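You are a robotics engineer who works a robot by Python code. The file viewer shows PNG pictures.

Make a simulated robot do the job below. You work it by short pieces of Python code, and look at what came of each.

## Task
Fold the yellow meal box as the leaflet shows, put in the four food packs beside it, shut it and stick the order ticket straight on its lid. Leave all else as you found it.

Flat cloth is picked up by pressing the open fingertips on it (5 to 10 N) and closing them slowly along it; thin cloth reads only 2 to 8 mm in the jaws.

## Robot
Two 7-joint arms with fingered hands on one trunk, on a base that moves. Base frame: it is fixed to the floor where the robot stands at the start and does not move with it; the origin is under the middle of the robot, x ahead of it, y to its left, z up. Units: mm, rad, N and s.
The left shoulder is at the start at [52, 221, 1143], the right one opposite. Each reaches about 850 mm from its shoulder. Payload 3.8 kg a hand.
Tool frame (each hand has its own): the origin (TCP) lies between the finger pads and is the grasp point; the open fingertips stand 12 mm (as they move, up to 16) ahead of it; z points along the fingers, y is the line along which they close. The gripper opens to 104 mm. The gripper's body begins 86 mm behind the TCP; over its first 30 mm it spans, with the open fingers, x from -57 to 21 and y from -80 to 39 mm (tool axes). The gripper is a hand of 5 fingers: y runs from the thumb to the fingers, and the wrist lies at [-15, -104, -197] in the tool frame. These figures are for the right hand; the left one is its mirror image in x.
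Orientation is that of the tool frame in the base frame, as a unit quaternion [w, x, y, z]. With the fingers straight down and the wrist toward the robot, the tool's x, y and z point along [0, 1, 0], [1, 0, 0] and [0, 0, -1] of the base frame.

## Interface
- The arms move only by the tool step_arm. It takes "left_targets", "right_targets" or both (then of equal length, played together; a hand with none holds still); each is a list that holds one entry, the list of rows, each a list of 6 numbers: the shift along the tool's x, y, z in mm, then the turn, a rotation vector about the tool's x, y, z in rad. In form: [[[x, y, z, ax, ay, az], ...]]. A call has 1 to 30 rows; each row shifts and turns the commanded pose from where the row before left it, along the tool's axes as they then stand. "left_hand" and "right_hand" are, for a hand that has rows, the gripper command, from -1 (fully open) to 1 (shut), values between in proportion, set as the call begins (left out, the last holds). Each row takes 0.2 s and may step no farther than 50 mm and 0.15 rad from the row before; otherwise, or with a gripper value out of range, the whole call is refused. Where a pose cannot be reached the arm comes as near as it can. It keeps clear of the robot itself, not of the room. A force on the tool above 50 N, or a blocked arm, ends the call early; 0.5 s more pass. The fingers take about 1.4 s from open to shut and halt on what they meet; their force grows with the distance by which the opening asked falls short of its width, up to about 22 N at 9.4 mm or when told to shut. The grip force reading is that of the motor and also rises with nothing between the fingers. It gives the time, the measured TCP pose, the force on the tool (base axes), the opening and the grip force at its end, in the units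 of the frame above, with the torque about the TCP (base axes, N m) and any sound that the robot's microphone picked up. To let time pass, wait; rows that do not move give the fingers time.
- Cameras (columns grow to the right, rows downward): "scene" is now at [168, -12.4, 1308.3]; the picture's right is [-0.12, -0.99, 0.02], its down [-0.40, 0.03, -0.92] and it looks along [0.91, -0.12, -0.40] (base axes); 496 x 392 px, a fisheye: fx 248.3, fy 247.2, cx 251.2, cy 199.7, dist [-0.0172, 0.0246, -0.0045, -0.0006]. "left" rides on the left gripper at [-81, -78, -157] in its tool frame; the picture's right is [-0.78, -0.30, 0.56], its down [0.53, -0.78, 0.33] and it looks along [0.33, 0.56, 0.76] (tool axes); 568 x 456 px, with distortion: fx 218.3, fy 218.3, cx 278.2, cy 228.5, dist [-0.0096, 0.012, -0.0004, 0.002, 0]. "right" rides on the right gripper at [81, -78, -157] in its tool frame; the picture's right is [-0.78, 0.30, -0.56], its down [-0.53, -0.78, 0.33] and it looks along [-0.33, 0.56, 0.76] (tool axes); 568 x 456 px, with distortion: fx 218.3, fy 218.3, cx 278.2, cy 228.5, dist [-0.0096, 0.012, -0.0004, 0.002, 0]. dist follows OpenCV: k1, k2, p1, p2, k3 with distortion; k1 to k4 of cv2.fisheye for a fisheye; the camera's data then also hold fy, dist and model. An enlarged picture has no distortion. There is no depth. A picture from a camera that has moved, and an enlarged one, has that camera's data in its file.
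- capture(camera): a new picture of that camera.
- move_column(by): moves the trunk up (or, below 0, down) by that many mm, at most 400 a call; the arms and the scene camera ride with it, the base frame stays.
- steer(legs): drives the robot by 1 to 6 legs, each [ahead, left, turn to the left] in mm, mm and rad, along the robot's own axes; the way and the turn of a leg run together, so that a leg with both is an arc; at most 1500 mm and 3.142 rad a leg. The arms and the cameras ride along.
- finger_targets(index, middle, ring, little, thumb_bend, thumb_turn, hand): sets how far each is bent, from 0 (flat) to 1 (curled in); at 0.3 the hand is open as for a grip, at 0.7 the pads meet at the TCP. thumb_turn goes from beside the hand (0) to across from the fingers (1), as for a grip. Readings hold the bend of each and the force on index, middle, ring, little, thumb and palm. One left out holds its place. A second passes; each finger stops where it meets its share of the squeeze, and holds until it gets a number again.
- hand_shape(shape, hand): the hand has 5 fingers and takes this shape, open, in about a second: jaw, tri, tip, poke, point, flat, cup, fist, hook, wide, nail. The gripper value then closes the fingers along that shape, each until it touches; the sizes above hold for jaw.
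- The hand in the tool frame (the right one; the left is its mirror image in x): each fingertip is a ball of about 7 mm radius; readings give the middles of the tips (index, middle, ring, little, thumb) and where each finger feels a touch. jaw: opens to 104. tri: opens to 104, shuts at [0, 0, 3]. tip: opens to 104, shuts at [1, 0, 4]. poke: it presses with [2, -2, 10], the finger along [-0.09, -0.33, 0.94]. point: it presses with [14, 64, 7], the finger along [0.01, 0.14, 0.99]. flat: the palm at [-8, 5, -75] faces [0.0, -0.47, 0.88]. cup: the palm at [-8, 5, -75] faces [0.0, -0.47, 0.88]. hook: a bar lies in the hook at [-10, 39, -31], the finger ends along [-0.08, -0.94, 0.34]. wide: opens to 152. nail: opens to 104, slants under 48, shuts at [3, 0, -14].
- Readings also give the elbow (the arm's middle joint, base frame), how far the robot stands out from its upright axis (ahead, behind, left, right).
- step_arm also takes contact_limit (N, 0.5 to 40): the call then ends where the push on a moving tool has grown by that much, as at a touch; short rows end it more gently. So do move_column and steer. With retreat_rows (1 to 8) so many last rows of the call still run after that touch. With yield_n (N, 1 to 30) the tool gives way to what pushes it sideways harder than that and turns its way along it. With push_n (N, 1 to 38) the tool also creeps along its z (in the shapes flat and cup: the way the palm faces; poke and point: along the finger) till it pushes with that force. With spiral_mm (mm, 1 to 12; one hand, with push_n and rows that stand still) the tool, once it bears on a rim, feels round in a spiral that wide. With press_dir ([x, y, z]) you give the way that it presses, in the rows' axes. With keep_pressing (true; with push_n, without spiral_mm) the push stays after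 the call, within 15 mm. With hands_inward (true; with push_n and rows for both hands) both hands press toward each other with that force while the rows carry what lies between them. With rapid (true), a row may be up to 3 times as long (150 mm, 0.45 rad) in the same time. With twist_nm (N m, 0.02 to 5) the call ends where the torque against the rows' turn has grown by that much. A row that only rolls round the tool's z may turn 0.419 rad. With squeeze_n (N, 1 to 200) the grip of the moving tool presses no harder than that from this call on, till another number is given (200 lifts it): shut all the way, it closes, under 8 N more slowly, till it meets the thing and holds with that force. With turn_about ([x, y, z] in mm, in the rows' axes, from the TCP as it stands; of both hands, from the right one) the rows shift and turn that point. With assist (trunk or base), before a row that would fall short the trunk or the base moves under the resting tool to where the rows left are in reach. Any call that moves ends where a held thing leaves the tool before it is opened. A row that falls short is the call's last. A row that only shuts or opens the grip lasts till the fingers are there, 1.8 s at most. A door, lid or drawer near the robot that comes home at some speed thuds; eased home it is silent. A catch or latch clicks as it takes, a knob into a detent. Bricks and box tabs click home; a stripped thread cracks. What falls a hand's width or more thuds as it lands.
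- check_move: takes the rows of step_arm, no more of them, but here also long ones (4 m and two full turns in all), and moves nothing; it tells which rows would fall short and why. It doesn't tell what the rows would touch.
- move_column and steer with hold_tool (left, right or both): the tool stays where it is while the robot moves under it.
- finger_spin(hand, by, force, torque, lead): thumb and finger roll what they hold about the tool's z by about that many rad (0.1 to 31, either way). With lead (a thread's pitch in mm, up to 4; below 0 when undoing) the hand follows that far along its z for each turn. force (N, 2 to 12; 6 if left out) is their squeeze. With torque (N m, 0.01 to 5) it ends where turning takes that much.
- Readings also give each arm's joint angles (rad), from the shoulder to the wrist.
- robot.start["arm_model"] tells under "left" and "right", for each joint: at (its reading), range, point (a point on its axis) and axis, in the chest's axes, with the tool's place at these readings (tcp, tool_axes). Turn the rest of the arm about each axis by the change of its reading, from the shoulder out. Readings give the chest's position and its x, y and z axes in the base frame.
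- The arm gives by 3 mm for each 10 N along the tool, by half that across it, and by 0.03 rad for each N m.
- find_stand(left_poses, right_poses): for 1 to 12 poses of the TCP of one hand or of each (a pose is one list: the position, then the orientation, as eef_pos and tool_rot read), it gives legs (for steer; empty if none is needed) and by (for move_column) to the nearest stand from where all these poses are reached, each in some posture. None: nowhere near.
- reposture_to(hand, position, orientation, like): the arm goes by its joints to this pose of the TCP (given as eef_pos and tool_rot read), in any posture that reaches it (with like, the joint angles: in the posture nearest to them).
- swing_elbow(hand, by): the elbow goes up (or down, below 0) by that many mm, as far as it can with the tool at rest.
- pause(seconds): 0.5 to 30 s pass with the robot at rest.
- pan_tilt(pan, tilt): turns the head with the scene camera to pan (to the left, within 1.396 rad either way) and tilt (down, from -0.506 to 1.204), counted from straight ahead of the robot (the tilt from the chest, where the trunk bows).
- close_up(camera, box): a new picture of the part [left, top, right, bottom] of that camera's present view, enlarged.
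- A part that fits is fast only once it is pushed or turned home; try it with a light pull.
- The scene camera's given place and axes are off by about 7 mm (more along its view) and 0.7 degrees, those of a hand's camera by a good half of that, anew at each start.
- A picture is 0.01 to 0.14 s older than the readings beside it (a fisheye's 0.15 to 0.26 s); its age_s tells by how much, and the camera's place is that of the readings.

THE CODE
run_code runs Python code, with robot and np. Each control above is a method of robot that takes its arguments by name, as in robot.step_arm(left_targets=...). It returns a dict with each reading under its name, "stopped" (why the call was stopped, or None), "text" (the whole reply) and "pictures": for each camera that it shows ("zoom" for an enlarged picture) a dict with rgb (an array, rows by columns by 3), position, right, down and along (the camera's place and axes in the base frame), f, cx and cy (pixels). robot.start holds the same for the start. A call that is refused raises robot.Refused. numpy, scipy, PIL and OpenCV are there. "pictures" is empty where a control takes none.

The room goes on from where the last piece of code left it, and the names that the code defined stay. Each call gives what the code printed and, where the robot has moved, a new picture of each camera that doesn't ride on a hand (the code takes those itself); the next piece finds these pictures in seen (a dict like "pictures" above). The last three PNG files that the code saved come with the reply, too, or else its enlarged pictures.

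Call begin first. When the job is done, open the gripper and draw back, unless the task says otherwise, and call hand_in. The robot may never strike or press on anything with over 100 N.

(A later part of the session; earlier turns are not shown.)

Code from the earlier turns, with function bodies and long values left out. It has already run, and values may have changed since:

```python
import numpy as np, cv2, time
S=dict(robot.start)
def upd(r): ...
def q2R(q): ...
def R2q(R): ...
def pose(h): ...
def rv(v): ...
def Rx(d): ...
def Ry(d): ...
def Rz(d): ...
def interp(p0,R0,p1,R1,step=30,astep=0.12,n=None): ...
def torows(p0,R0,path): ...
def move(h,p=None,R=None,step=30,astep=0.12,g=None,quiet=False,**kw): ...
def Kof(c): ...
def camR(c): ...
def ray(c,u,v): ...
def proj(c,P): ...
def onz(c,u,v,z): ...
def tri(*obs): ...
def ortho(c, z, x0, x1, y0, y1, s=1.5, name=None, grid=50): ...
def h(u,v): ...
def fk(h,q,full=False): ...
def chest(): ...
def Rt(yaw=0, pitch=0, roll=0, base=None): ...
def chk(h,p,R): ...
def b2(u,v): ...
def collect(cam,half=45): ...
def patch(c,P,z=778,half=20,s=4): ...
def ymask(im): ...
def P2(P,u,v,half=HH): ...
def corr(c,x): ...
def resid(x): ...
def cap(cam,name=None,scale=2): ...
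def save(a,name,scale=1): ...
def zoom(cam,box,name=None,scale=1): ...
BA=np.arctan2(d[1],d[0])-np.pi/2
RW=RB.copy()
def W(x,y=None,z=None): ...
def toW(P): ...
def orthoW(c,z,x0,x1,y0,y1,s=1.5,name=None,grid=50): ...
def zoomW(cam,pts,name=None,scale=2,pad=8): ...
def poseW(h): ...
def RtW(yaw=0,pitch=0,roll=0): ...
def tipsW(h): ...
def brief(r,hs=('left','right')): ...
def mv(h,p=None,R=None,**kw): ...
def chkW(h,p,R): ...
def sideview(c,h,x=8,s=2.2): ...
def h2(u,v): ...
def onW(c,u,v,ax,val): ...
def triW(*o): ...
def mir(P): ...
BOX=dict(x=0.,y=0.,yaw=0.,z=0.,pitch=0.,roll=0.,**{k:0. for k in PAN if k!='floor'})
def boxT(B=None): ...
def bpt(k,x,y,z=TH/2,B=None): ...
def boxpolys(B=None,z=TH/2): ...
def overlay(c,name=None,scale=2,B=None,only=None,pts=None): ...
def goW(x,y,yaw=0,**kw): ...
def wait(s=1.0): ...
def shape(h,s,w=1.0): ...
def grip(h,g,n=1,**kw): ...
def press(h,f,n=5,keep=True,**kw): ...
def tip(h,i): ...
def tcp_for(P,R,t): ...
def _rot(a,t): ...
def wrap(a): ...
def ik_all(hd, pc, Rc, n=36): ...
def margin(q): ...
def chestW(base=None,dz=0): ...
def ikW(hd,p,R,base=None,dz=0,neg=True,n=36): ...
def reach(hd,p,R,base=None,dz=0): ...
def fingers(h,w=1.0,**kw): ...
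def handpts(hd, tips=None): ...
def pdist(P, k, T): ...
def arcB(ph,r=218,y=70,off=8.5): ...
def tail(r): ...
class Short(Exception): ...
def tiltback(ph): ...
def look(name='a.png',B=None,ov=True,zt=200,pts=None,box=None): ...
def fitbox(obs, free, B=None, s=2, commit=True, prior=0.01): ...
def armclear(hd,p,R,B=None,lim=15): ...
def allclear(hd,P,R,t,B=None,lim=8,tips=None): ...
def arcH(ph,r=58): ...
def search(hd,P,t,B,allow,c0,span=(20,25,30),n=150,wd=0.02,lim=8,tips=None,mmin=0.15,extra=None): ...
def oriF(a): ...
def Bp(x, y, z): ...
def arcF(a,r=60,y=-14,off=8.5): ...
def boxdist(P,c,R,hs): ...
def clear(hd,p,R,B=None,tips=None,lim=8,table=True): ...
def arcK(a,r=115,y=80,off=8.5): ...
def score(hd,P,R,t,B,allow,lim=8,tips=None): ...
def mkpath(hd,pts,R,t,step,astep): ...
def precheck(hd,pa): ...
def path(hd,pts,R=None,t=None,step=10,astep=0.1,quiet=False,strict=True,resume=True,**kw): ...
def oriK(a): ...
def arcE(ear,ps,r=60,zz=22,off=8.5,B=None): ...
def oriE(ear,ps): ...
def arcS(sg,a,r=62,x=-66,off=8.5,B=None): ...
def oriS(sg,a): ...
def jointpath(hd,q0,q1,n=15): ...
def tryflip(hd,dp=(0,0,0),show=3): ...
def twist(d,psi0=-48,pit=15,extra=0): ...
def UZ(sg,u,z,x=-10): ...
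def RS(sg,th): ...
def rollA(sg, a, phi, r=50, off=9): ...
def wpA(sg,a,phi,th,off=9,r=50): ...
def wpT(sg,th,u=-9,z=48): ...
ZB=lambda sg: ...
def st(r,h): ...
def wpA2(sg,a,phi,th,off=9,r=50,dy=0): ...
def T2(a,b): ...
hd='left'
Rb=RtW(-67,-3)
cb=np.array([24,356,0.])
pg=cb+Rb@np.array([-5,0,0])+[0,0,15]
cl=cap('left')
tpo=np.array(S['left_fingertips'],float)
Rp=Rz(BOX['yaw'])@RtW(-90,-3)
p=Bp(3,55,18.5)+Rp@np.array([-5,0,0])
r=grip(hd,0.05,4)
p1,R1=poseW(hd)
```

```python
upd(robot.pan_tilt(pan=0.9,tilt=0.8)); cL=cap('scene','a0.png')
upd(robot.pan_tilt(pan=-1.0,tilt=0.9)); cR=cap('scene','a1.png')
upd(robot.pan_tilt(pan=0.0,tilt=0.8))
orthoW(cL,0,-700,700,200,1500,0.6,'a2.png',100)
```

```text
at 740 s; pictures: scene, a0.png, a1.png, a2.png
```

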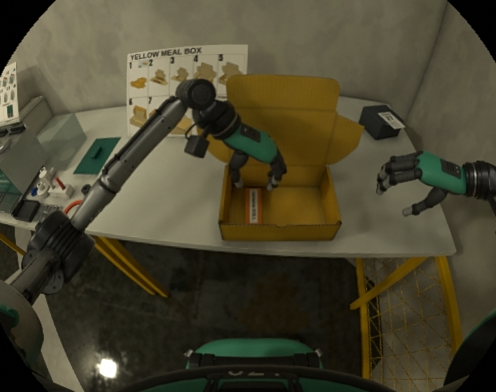

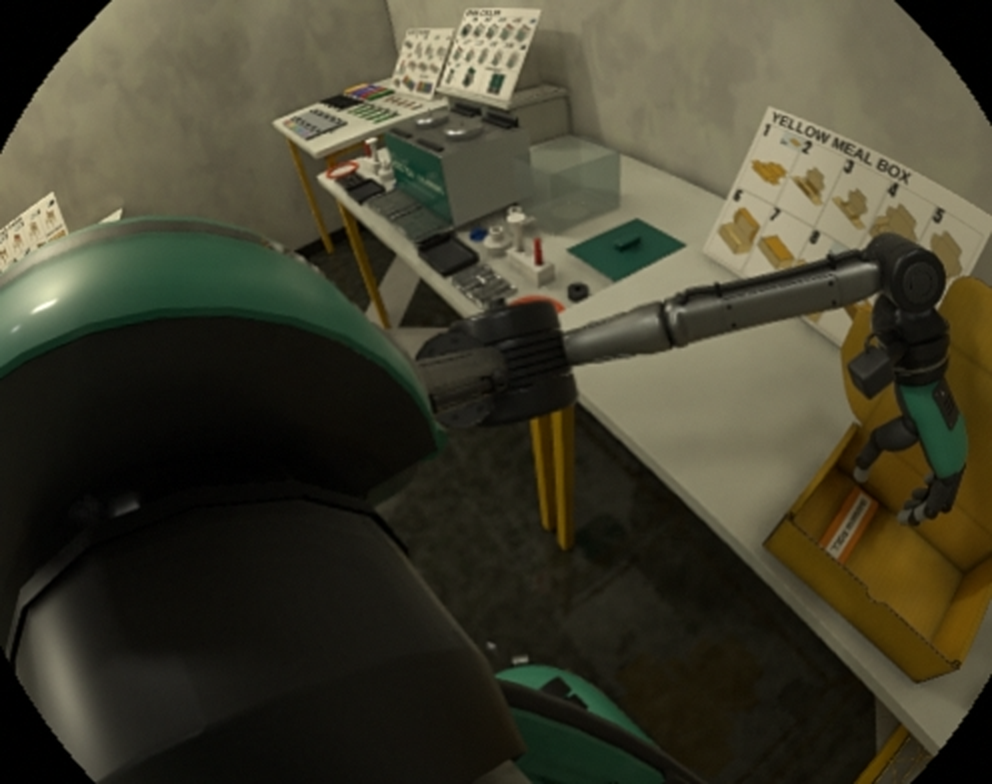

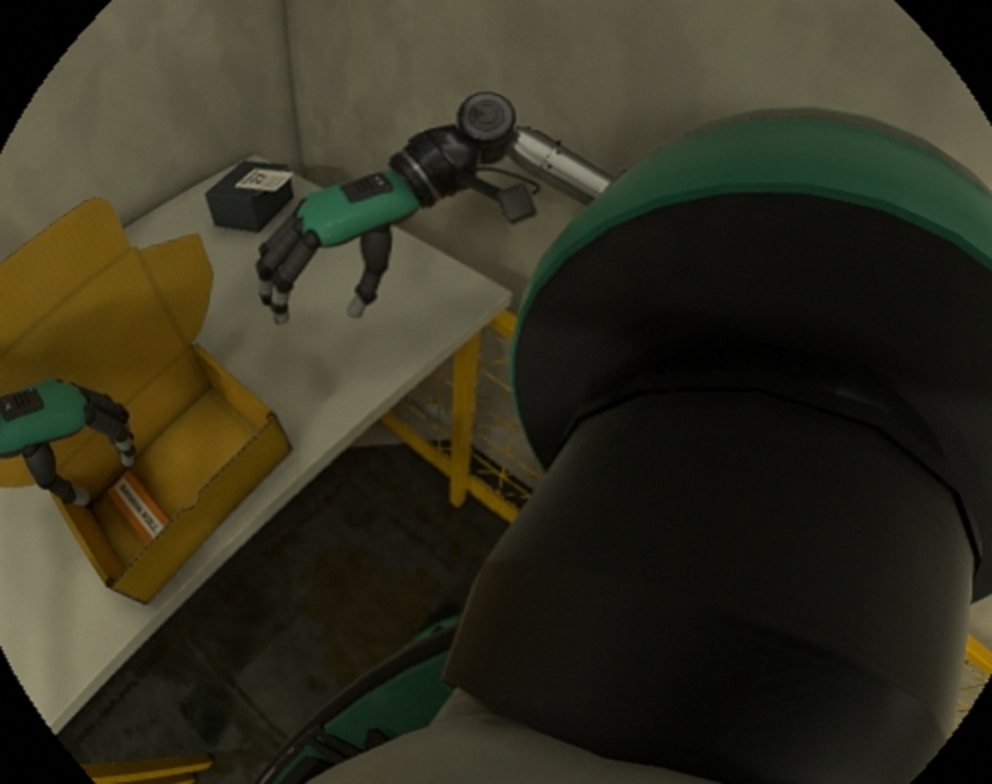

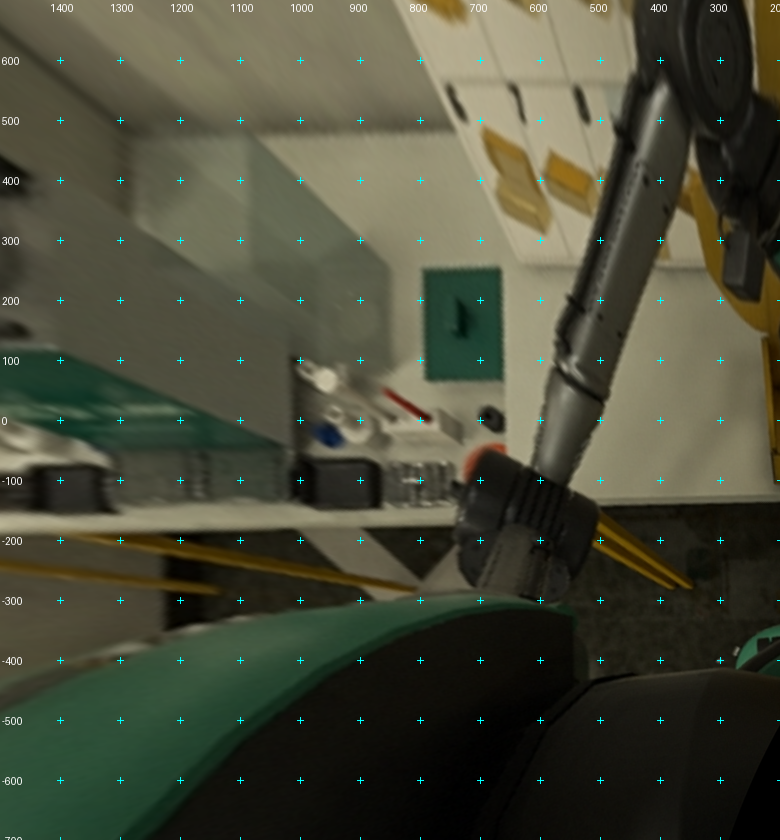

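```python
hd='left'; fingers(hd,0.5,index=0.58,middle=0.58,ring=0.58,little=0.4,thumb_bend=0.5)
Rk=Rz(BOX['yaw'])@RtW(-90,8)
path(hd,[(Bp(3,118,115),Rk),Bp(3,118,52)],step=15,quiet=True)
print(clear(hd,*poseW(hd),lim=10))
p,R=poseW(hd)
r=path(hd,[p+Rz(BOX['yaw'])@np.array([0,15,0]),(p+[-8,175,0],Rz(-4.8)@R)],step=12,quiet=True); st(r,hd)
c=look('a0.png',ov=False,box=[[-200,-100,0],[-200,600,0],[200,0,320],[200,550,320]])
```

```text
left [0.57, 0.57, 0.57, 0.47, 0.5, 1.0] [[-6.5, 23.8, 4.1], [11.1, 24.0, 4.0], [27.0, 24.1, 0.2], [42.0, 40.0, -11.9], [-0.6, -34.1, 2.8]]
{}
t=747.5 F [-0.3  0.5  0.4] ff [0.2, 0.2, 0.1, 0.0, 0.0, 0.1] y [23.8, 24.0, 24.1, 42.0, -34.1] None []
at 747 s; pictures: scene, a0.png
```

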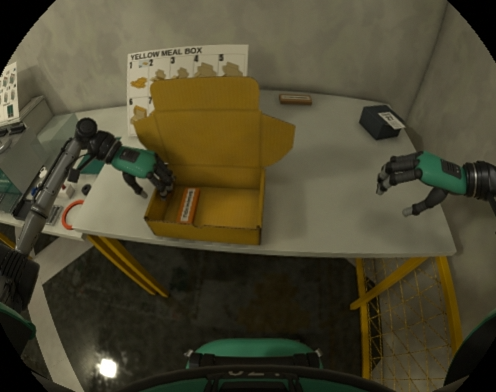

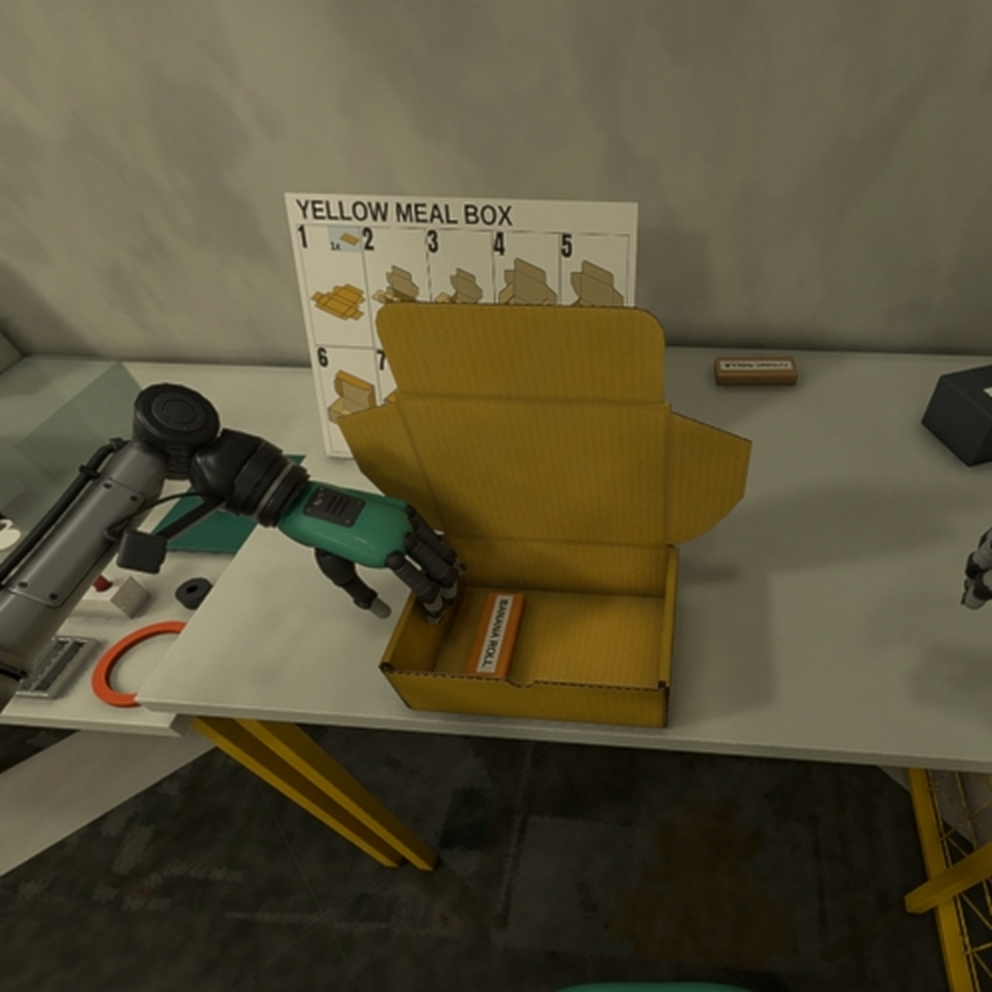

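```python
p,R=poseW(hd)
r=path(hd,[p+[10,45,0]],step=10,quiet=True)
goW(-503,240,6)
p,R=poseW(hd); print(p.round())
path(hd,[p+[0,-10,2],p+[0,-10,70],(p+[-90,0,130],RtW(-60,10))],step=20,quiet=True)
BOX.update(x=-17,y=440,yaw=0)
c=look('a0.png',ov=False)
```

```text
base [-498.7  239.9] 5.7 None []
[-24. 569.  53.]
at 759 s; pictures: scene, a0.png
```

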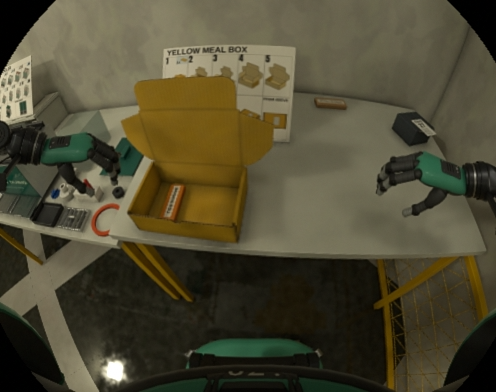

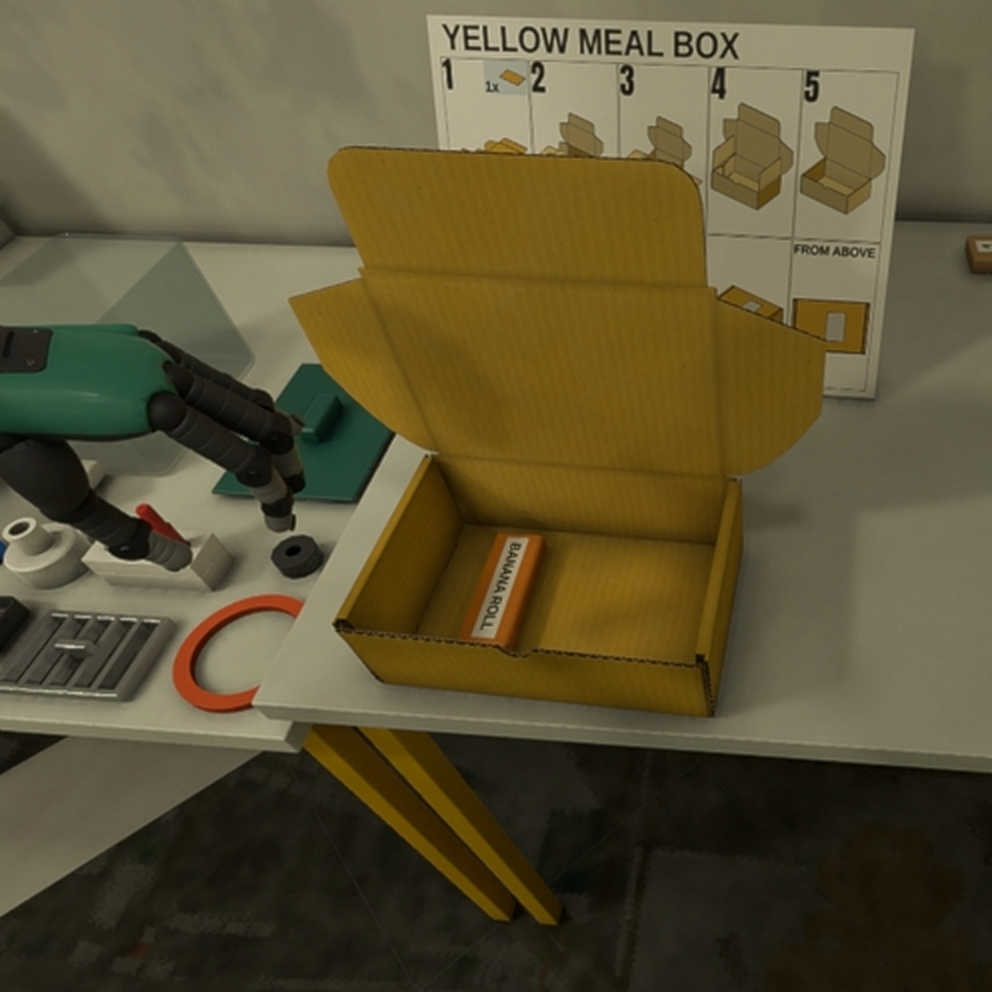

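```python
obs=[(c,'front',-156,120,342,628),(c,'front',-156,-120,702,663),(c,'floor',-78.5,123.5,381,682,0),(c,'floor',-78.5,-123.5,713,716,0),(c,'lid',311,111,359,267),(c,'lid',311,-111,716,288),(c,'dustL',281,181,288,298),(c,'dustR',281,-181,826,341),(c,'back',157,120,431,455),(c,'back',157,-120,735,479)]
fitbox(obs,['x','y','yaw','front','lid'])
print('leg feet',onW(cL,*h2(567,548),2,-779).round(),onW(cR,*h2(460,505),2,-779).round())
p,R=poseW('left'); path('left',[(np.array([-150,560,290.]),RtW(-45,30))],step=25,quiet=True)
path('right',[(np.array([-20,-20,260.]),RtW(35,25))],step=25,astep=0.14)
def chestrel():
    rx=S['robot x, y, heading']; a=rx[2]; cc=np.array(S['chest position']); d=cc[:2]-rx[:2]
    return round(d@[np.cos(a),np.sin(a)]),round(cc[2]),round(np.degrees(np.arcsin(-S['chest axes'][0][2])),1),S['trunk travel left (down, up)'],S['stands out']
print(chestrel())
for by in (-100,-80):
    r=upd(robot.move_column(by=by)); print(chestrel(),r['stopped'],poseW('left')[0].round(),poseW('right')[0].round())
r=upd(robot.move_column(by=180)); print(chestrel())
```

```text
{'x': -28.4, 'y': 436.4, 'yaw': -1.0, 'front': 87.1, 'lid': -1.8} res [1.9 0.9 2.  0.6 1.6 1.5 0.3 0.8 0.5 0.2]
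leg feet [ -88.  609. -779.] [ -73. -377. -779.]
t=762.0 stopped=None []
 right pW=[-19.8 -20.8 260.7] z=[ 0.34  0.25 -0.91] y=[0.75 0.51 0.42] F=[ 0.7  0.1 -0.3] w=61.6 ff=[0.1, 0.0, 0.0, 0.0, 0.0, 0.1]
  pt [-19.8 -20.8 260.7] q [-0.328, 1.08, 0.75, 2.271, 1.52, -0.949, -0.15]
(6, 1159, np.float64(7.6), [-232.0, 225.0], [510.0, 393.0, 518.0, 560.0])
(47, 1052, np.float64(15.7), [-132.0, 325.0], [510.0, 393.0, 492.0, 525.0]) None [-149.  560.  192.] [-20. -21. 162.]
(87, 956, np.float64(24.2), [-52.0, 405.0], [509.0, 393.0, 494.0, 508.0]) None [-149.  561.  112.] [-21. -21.  81.]
(9, 1158, np.float64(7.8), [-232.0, 225.0], [511.0, 393.0, 493.0, 510.0])
at 768 s; pictures: scene
```

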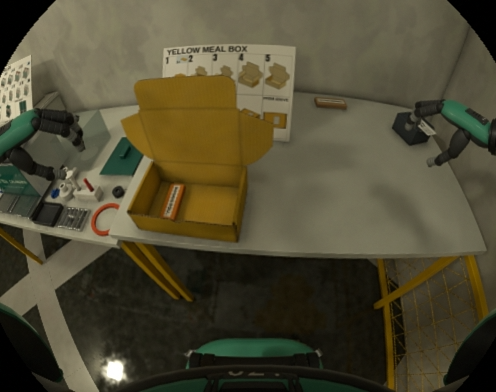

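```python
for yaw in (-120,-135):
    for P in ([-220,380,150],[-230,330,120]):
        R=RtW(yaw,15); print(yaw,P,reach('left',np.array(P,float),R),allclear('left',np.array(P,float),R,np.zeros(3)))
pts=[(np.array([-170,450,200.]),RtW(-90,20)),(np.array([-220,380,150.]),RtW(-130,15))]
print(precheck('left',mkpath('left',pts,None,np.zeros(3),25,0.14)))
```

```text
-120 [-220, 380, 150] D=349 wrist=[-131.  504.  314.] m=0.37 q=[ 0.66  0.93 -0.58  2.15  2.   -1.6  -1.19] el=[-381.  699.  224.] {}
-120 [-230, 330, 120] D=344 wrist=[-141.  454.  284.] m=0.35 q=[ 0.53  0.7  -0.56  2.17  1.76 -1.65 -1.1 ] el=[-379.  650.  167.] {}
-135 [-220, 380, 150] D=376 wrist=[-102.  477.  314.] m=0.47 q=[ 1.52  1.04 -1.54  2.04  2.34 -1.43 -1.56] el=[-327.  716.  342.] {}
-135 [-230, 330, 120] D=373 wrist=[-112.  427.  284.] m=0.46 q=[ 1.16  0.88 -1.25  2.05  2.11 -1.44 -1.39] el=[-312.  688.  274.] {}
every row is in reach
at 768 s; pictures: scene
```

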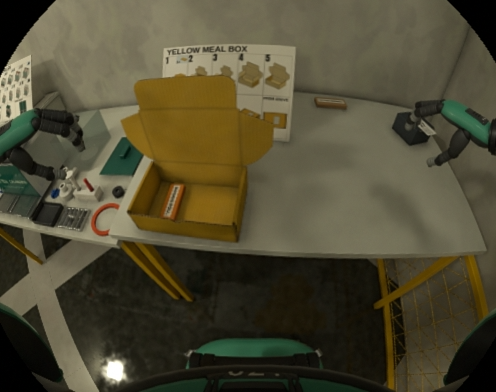

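```python
path('left',pts,step=25,astep=0.14)
ct1=cap('left','a0.png'); print(toW(ct1['position']).round(),(RW.T@ct1['along']).round(2))
p,R=poseW('left')
path('left',[(np.array([-200,130,150.]),RtW(-135,15))],step=25,astep=0.14)
ct2=cap('left','a1.png'); print(toW(ct2['position']).round(),(RW.T@ct2['along']).round(2))
```

```text
t=770.9 stopped=None []
 left pW=[-220.7  380.3  151.8] z=[-0.17 -0.2  -0.97] y=[-0.62 -0.74  0.26] F=[0.5 0.2 0.6] w=43.9 ff=[0.1, 0.1, 0.0, 0.0, 0.1, 0.0]
  pt [-220.7  380.3  151.8] q [0.688, 0.778, -0.578, 2.066, 1.967, -1.798, -1.236]
[-202.  524.  284.] [-0.21 -0.77 -0.6 ]
t=773.5 stopped=None []
 left pW=[-199.9  128.3  149. ] z=[-0.19 -0.18 -0.97] y=[-0.68 -0.68  0.26] F=[0.4 0.3 0.2] w=43.9 ff=[0.1, 0.1, 0.0, 0.0, 0.0, 0.0]
  pt [-199.9  128.3  149. ] q [1.018, 0.096, -1.026, 1.653, 1.705, -1.59, -1.056]
[-170.  269.  281.] [-0.28 -0.75 -0.6 ]
at 773 s; pictures: scene, a0.png, a1.png
```

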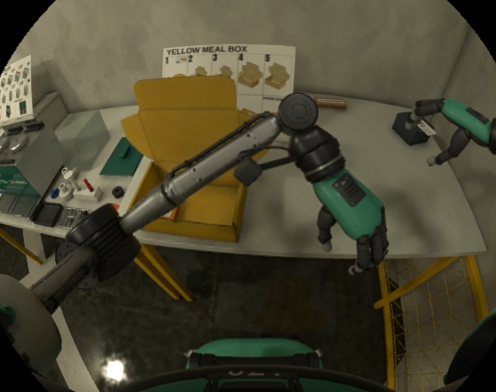

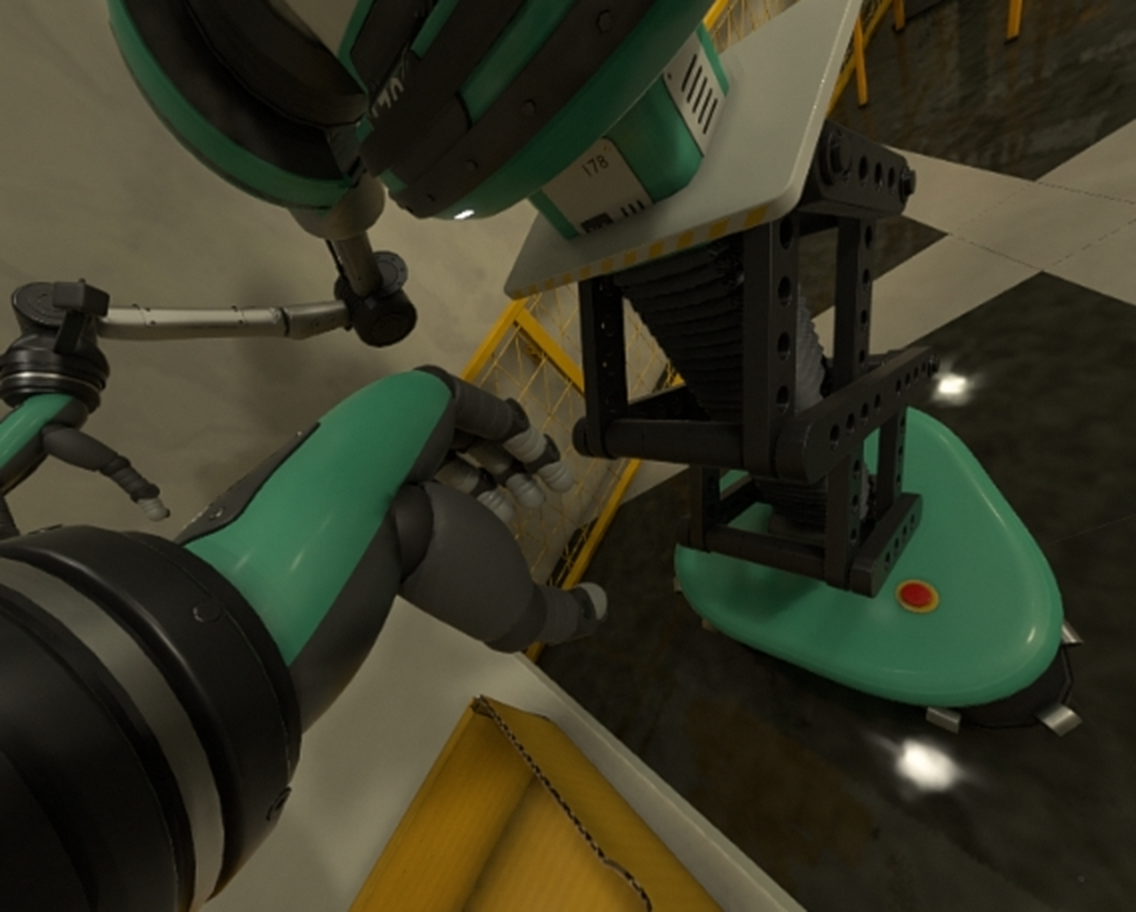

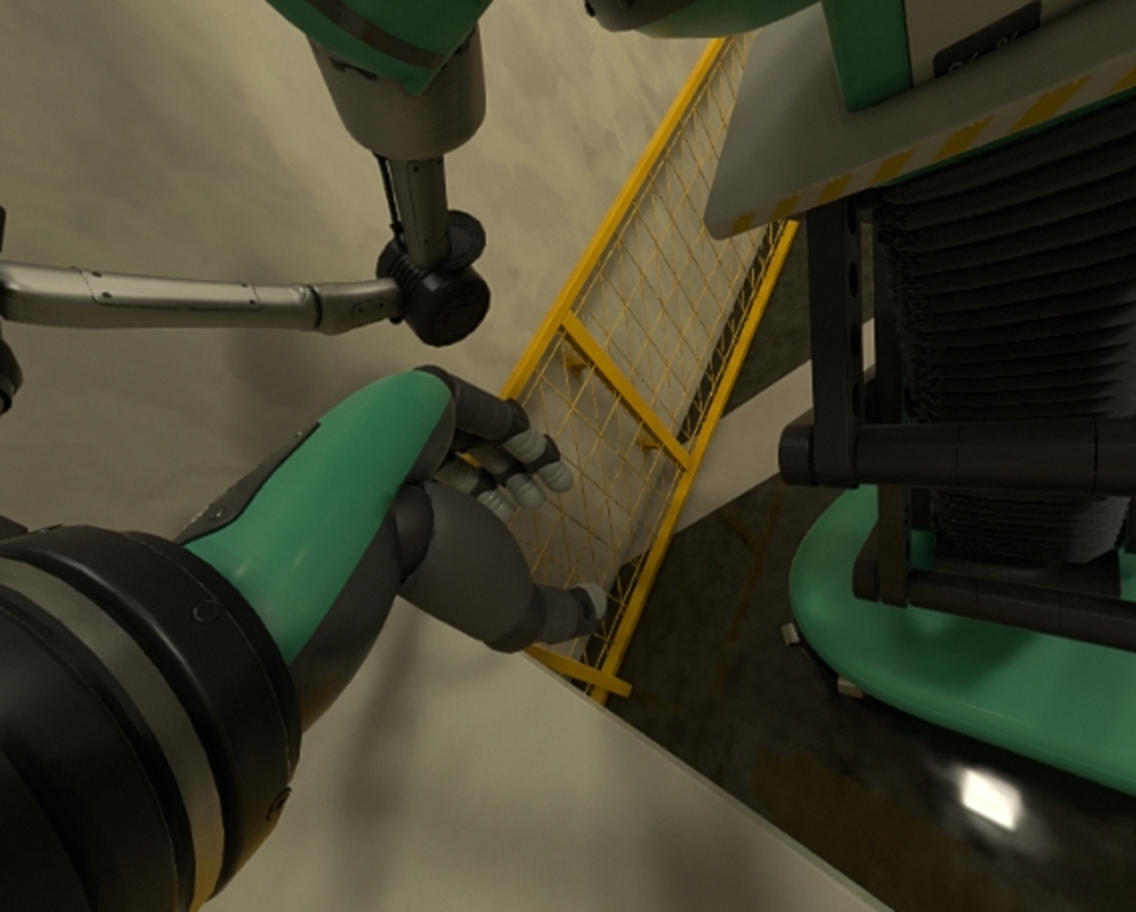

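```python
def toRob(P):
    rx=S['robot x, y, heading']; b=toW([rx[0],rx[1],0]); a=np.degrees(rx[2]-BA); q=Rz(-a)@(np.array(P)-[b[0],b[1],0]); return q.round()
for nm,a,b in (('tray',(508,297),(712,237)),('mid',(576,440),(781,455)),('low',(680,535),(857,575)),('wheel',(710,624),(850,688)),('wheel2',(676,585),(791,634)),('bar top',(582,283),(808,212))):
    P,e=T2((ct1,*a),(ct2,*b)); print(nm,toRob(P),e)
for nm,u,v,z in (('trayL',797,205,120),('midL',822,455,-90),('midrear',935,365,-250),('hiprear',910,180,60)):
    print(nm,[toRob(onW(ct1,*h2(u,v),2,zz)) for zz in (z-40,z,z+40)])
```

```text
tray [  69. -140.  127.] [1.0, 1.0]
mid [ 138. -131.  -36.] [2.7, 2.7]
low [ 134. -127. -315.] [5.1, 5.1]
wheel [ 215. -178. -620.] [0.4, 0.4]
wheel2 [ 164. -270. -601.] [1.9, 1.9]
bar top [   7. -106.   80.] [1.2, 1.2]
trayL [array([ -7., 112.,  80.]), array([ 58., 139., 120.]), array([123., 167., 160.])]
midL [array([  81.,  104., -130.]), array([105., 118., -90.]), array([128., 132., -50.])]
midrear [array([-159.,  141., -290.]), array([-125.,  149., -250.]), array([ -92.,  157., -210.])]
hiprear [array([-88., 157.,  20.]), array([-26., 172.,  60.]), array([ 37., 186., 100.])]
at 773 s; pictures: none, as the robot has not moved
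```

```python
path('left',[(np.array([-200,350,200.]),RtW(-95,15)),(np.array([-200,500,230.]),RtW(-45,20))],step=25,astep=0.14,quiet=True)
shape('right','jaw',0)
path('right',[(np.array([120,-20,190.]),RtW(25,25))],step=25,astep=0.14,quiet=True)
def ext(psi): 
    a=np.radians(psi); return max(155*np.cos(a)+135*np.sin(a),-150*np.cos(a)+140*np.sin(a))
goW(-460,170,30,hold_tool='right')
path('right',[(np.array([300,0,150.]),RtW(25,25))],step=25,astep=0.14)
print(poseW('left')[0].round(),toW(S['left_elbow']).round(),toW(S['right_elbow']).round())
upd(robot.pan_tilt(pan=-0.45,tilt=0.65))
cr=cap('right','a1.png')
```

```text
Traceback (most recent call last):
  File "code143", line 1, in <module>
    path('left',[(np.array([-200,350,200.]),RtW(-95,15)),(np.array([-200,500,230.]),RtW(-45,20))],step=25,astep=0.14,quiet=True)
    ~~~~^^^^^^^^^^^^^^^^^^^^^^^^^^^^^^^^^^^^^^^^^^^^^^^^^^^^^^^^^^^^^^^^^^^^^^^^^^^^^^^^^^^^^^^^^^^^^^^^^^^^^^^^^^^^^^^^^^^^^^^^
  File "code66", line 17, in path
    if not tx.startswith('every row'): raise Short('precheck: '+tx)
                                       ^^^^^^^^^^^^^^^^^^^^^^^^^^^^
Short: precheck: left hand would fall short: row 15, 16, 17 (row 15: joint 4 at its end (1 is at the shoulder); short by 7.0 mm and 0.052 rad; the last pose is in reach with the trunk moved by 50.0 mm; with assist the robot looks for a place from which the rows are in reach)
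at 773 s; pictures: scene
```

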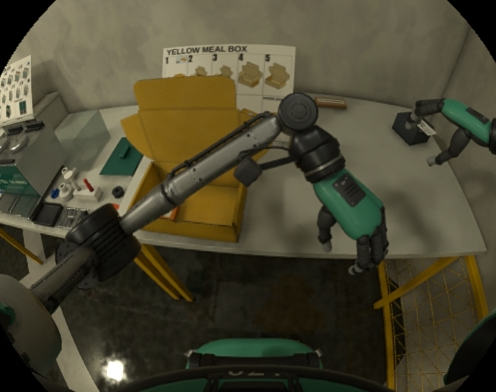

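```python
path('left',[(np.array([-190,350,200.]),RtW(-95,15)),(np.array([-150,560,240.]),RtW(-50,20))],step=25,astep=0.14,quiet=True)
shape('right','jaw',0)
path('right',[(np.array([120,-20,190.]),RtW(25,25))],step=25,astep=0.14,quiet=True)
def ext(psi): 
    a=np.radians(psi); return max(155*np.cos(a)+135*np.sin(a),-150*np.cos(a)+140*np.sin(a))
goW(-460,170,30,hold_tool='right')
path('right',[(np.array([300,0,150.]),RtW(25,25))],step=25,astep=0.14)
print(poseW('left')[0].round(),toW(S['left_elbow']).round(),toW(S['right_elbow']).round())
upd(robot.pan_tilt(pan=-0.45,tilt=0.65))
cr=cap('right','a1.png')
```

```text
right jaw [[6.5, 58.0, 2.7], [-11.5, 58.2, 4.1], [-28.2, 59.9, 0.3], [-44.6, 56.9, -19.2], [1.1, -58.1, 1.4]]
base [-448.6  176.9] 30.3 None []
t=789.5 stopped=None []
 right pW=[299.7   0.4 150. ] z=[ 0.38  0.18 -0.91] y=[0.82 0.38 0.43] F=[ 0.2  0.1 -0.2] w=97.5 ff=[0.1, 0.0, 0.0, 0.0, 0.0, 0.1]
  pt [299.7   0.4 150. ] q [0.147, 0.81, 0.421, 1.674, 0.942, -0.883, -0.162]
[-262.  617.  240.] [-675.  597.  230.] [-160. -166.  181.]
at 792 s; pictures: scene, a1.png
```

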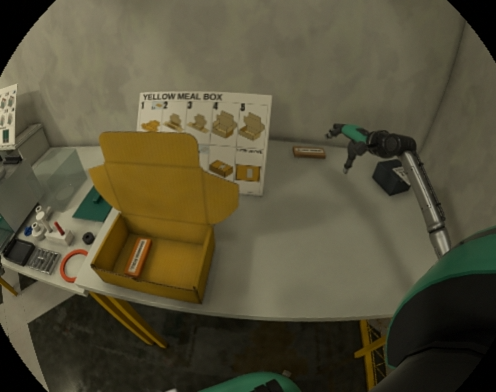

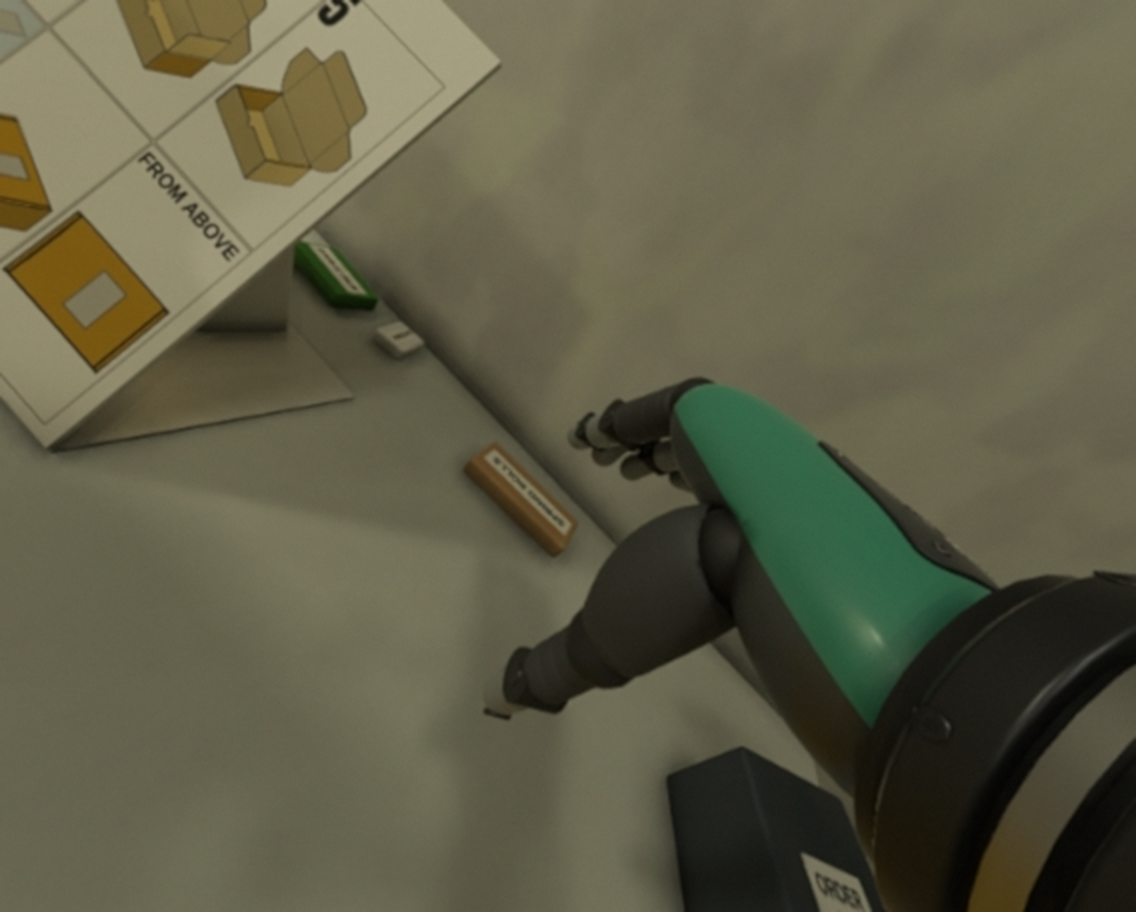

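```python
zA=zoomW('right',[[420,180,0],[600,180,40],[600,430,40],[420,430,0]])
zA2=zoomW('right',[[450,-50,0],[560,-50,40],[560,120,40],[450,120,0]])
print(ext(62))
goW(-380,140,50,hold_tool='right')
path('right',[(np.array([420,30,140.]),RtW(35,15))],step=25,astep=0.14,quiet=True)
goW(-346,120,64,hold_tool='right')
cB=cap('right','a0.png')
P=np.array([510,110,130.]);R=RtW(55,15); print(reach('right',P,R),clear('right',P,R,lim=40))
path('right',[(P,R)],step=20,astep=0.14)
cC=cap('right','a1.png'); print(toW(S['right_elbow']).round())
```

```text
191.96601726776822
base [-376.1  155.4] 49.9 None []
base [-338.8  124.8] 63.7 None []
D=569 wrist=[435. -23. 293.] m=0.90 q=[-0.25  1.11  0.91  1.02  1.6  -1.06 -0.87] el=[111. -73. 264.] {'wallB/f3d': 27}
t=810.2 stopped=None []
 right pW=[511.3 109.6 130. ] z=[ 0.15  0.21 -0.97] y=[0.55 0.79 0.26] F=[ 0.1 -0.3 -0.9] w=97.5 ff=[0.0, 0.1, 0.0, 0.1, 0.0, 0.0]
  pt [511.3 109.6 130. ] q [-0.066, 1.04, 0.93, 1.019, 1.414, -1.157, -0.874]
[113. -56. 244.]
at 811 s; pictures: scene, a0.png, a1.png
```

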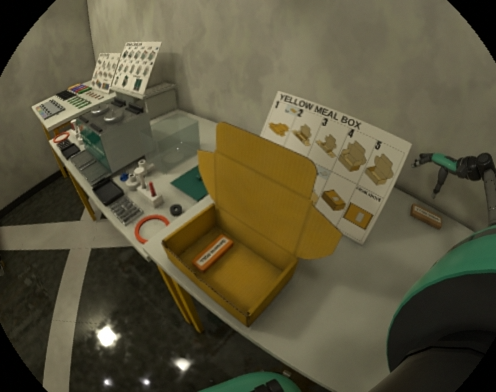

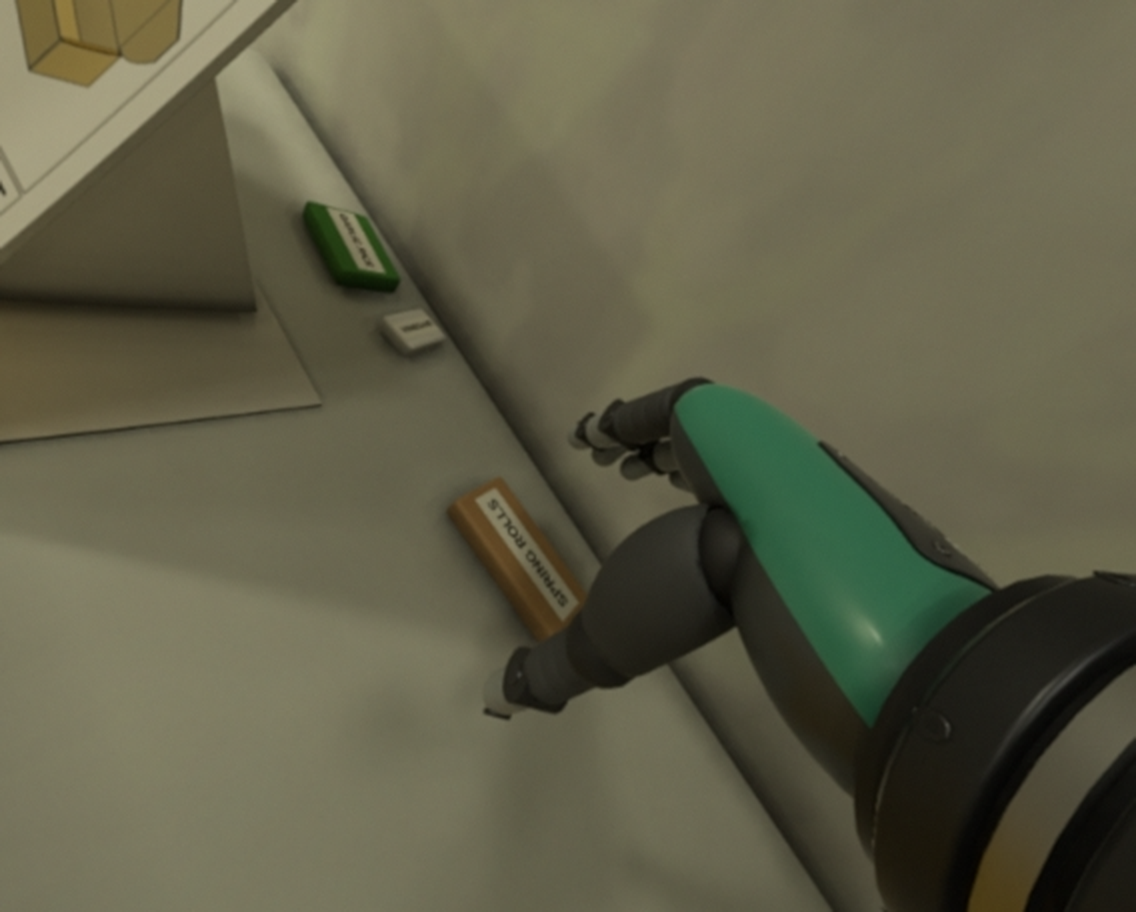

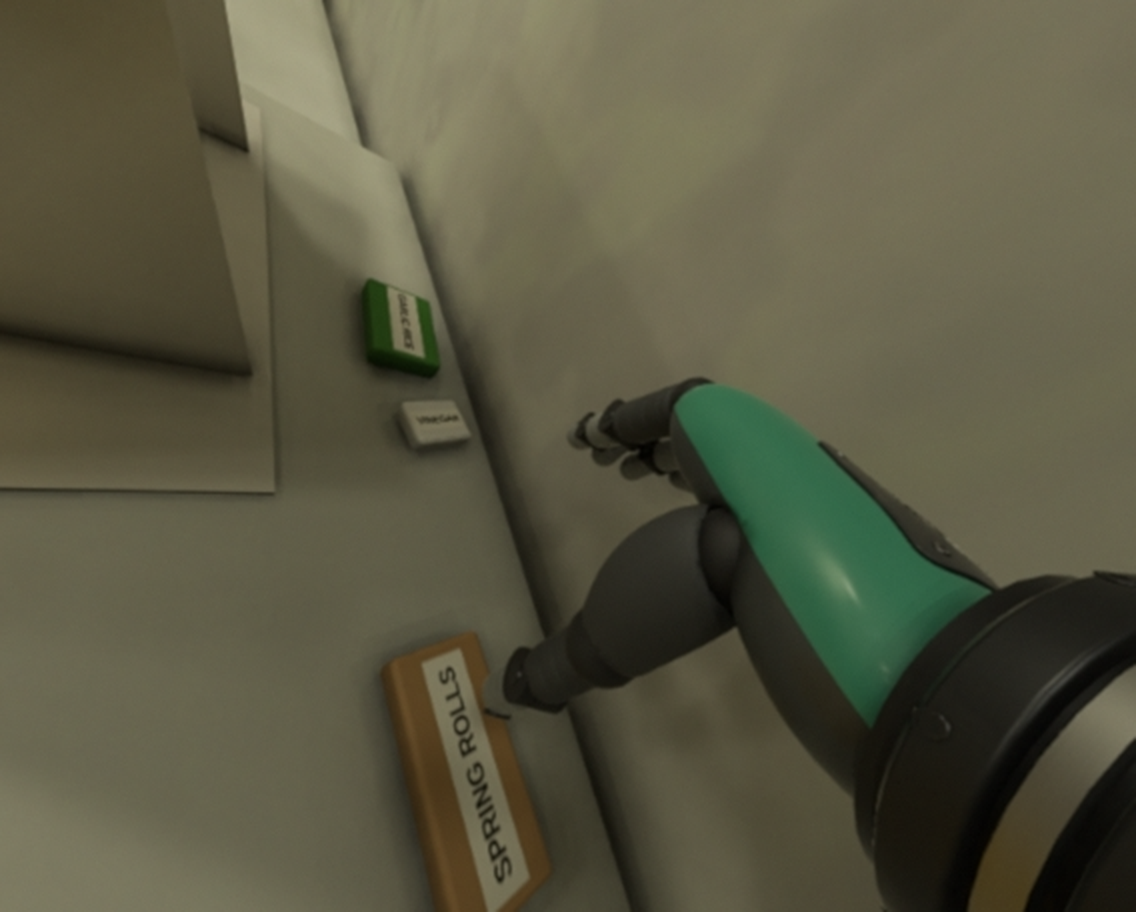

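```python
zC=zoomW('right',[[480,210,0],[580,210,30],[580,420,30],[480,420,0]],'a0.png'); save(zA['rgb'],'a1.png',2)
print('strut rear foot',T2((cB,256,309),(cC,251,375)), onW(cC,*h2(251,375),2,3).round())
print('strut foot front',onW(cC,*h2(0,331),2,3).round(), 'strut2',onW(cC,*h2(248,151),2,3).round())
ys=onW(cC,*h2(251,375),2,3)[1]
print('strut edge up',onW(cC,*h2(170,0),1,ys).round(),onW(cB,*h2(216,77),1,ys).round())
print('foot corner',T2((cB,321,404),(cC,275,491)))
print('table back',[onW(cC,*h2(u,v),2,0).round() for u,v in ((398,168),(470,400),(540,620),(630,905))])
for a,b in (((cB,493,488),(cC,461,648)),((cB,474,499),(cC,421,662))): print('spring label',T2(a,b))
for u,v in ((384,662),(476,630),(553,872)): print(onW(cC,*h2(u,v),2,22).round())
for u,v in ((421,662),(461,648),(529,878),(490,908)): print('lab',onW(cC,*h2(u,v),2,22).round())
```

```text
strut rear foot (array([425.4, 284.2,   5.3]), [0.3, 0.3]) [426. 286.   3.]
strut foot front [329. 287.   3.] strut2 [430. 539.   3.]
strut edge up [378. 286. 175.] [386. 286. 145.]
foot corner (array([436.3, 204.4,  -1. ]), [0.7, 0.7])
table back [array([588., 661.,   0.]), array([594., 301.,   0.]), array([599., 100.,   0.]), array([602., -65.,   0.])]
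spring label (array([524.7,  94.7,  10.1]), [0.5, 0.5])
spring label (array([496. ,  91.8,  16.2]), [0.2, 0.2])
[474.  96.  22.]
[530. 100.  22.]
[541. -20.  22.]
lab [493.  91.  22.]
lab [518.  93.  22.]
lab [527. -16.  22.]
lab [504. -16.  22.]
at 814 s; pictures: a0.png, a1.png
```

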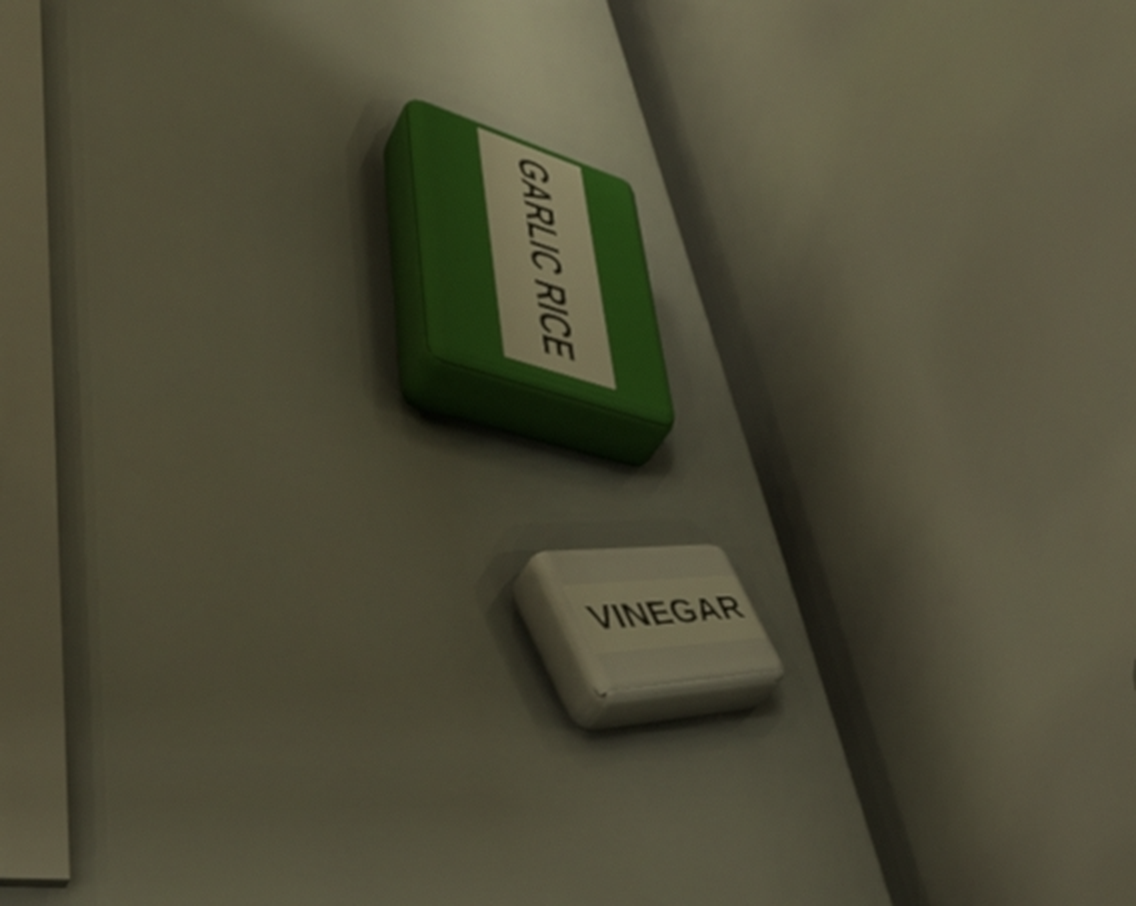

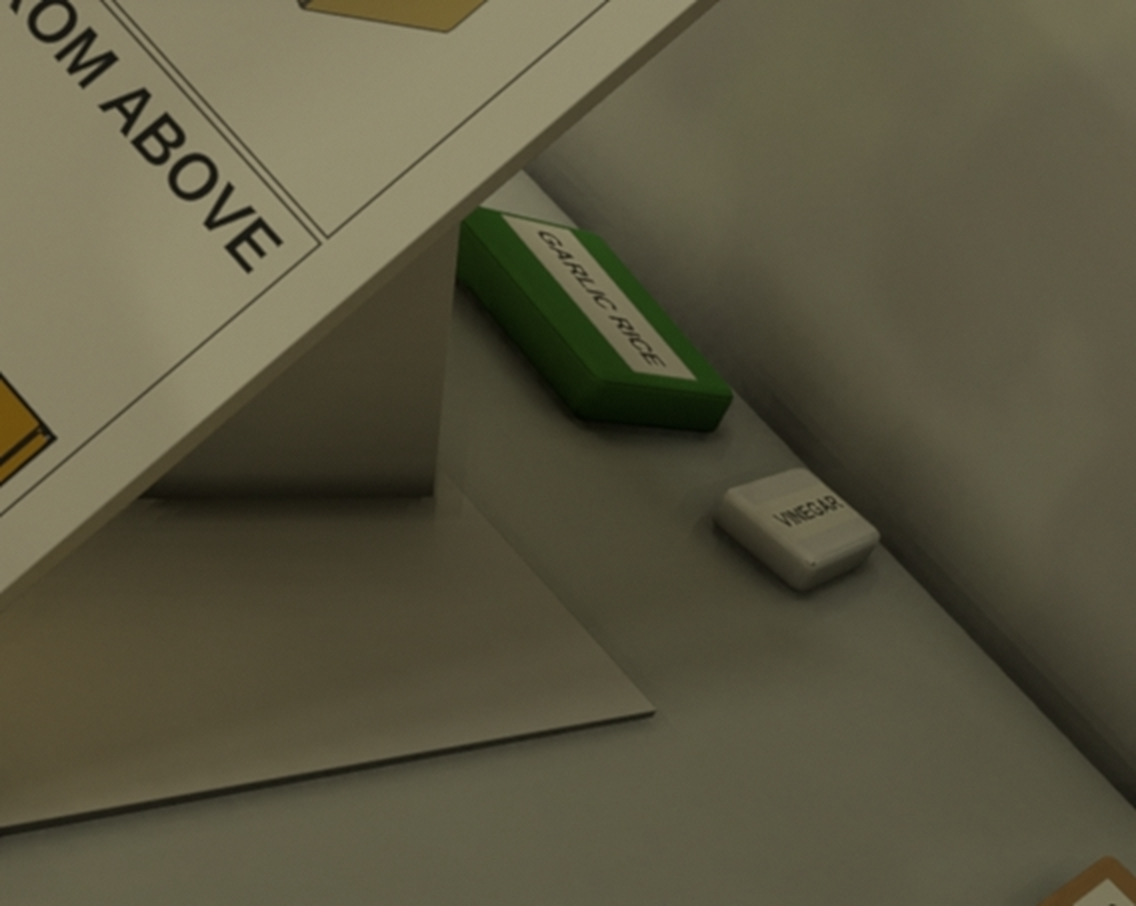

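```python
for a,b in (((zC,503,356),(zA,634,371)),((zC,616,389),(zA,697,380)),((zC,477,127),(zA,501,216)),((zC,581,167),(zA,577,228)),((zC,604,694),(zA,813,563)),((zC,587,605),(zA,772,518))): print(T2(a,b))
for nm,h,P in (('rice',20,((410,97),(633,180),(675,425),(432,357))),('vin',15,((535,550),(722,543),(785,678),(604,696)))):
    Q=np.array([onW(zC,*h2(u,v),2,h) for u,v in P]); print(nm,Q.round().tolist(),Q.mean(0).round(),np.linalg.norm(np.roll(Q,1,0)-Q,axis=1).round())
for u,v in ((408,410),(640,468),(585,733),(768,705)): print(onW(zC,*h2(u,v),2,1).round())
save(zA2['rgb'],'a1.png',2)
zC2=zoomW('right',[[465,-35,0],[555,-35,30],[555,115,30],[465,115,0]],'a0.png')
```

```text
(array([516.7, 319. ,  21.8]), [0.5, 0.5])
(array([542.9, 317.5,  21.3]), [0.6, 0.6])
(array([523. , 393.2,  21.5]), [0.7, 0.7])
(array([545.7, 386.1,  26. ]), [0.2, 0.2])
(array([526.4, 237.3,  15.5]), [0.6, 0.6])
(array([526.9, 258.5,  15.7]), [1.0, 1.0])
rice [[509.0, 399.0, 20.0], [565.0, 397.0, 20.0], [557.0, 313.0, 20.0], [502.0, 316.0, 20.0]] [533. 356.  20.] [83. 56. 84. 55.]
vin [[519.0, 273.0, 15.0], [565.0, 284.0, 15.0], [572.0, 247.0, 15.0], [527.0, 238.0, 15.0]] [546. 260.  15.] [36. 48. 37. 46.]
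[504. 318.   1.]
[558. 315.   1.]
[529. 238.   1.]
[576. 249.   1.]
at 816 s; pictures: a1.png, a0.png
```

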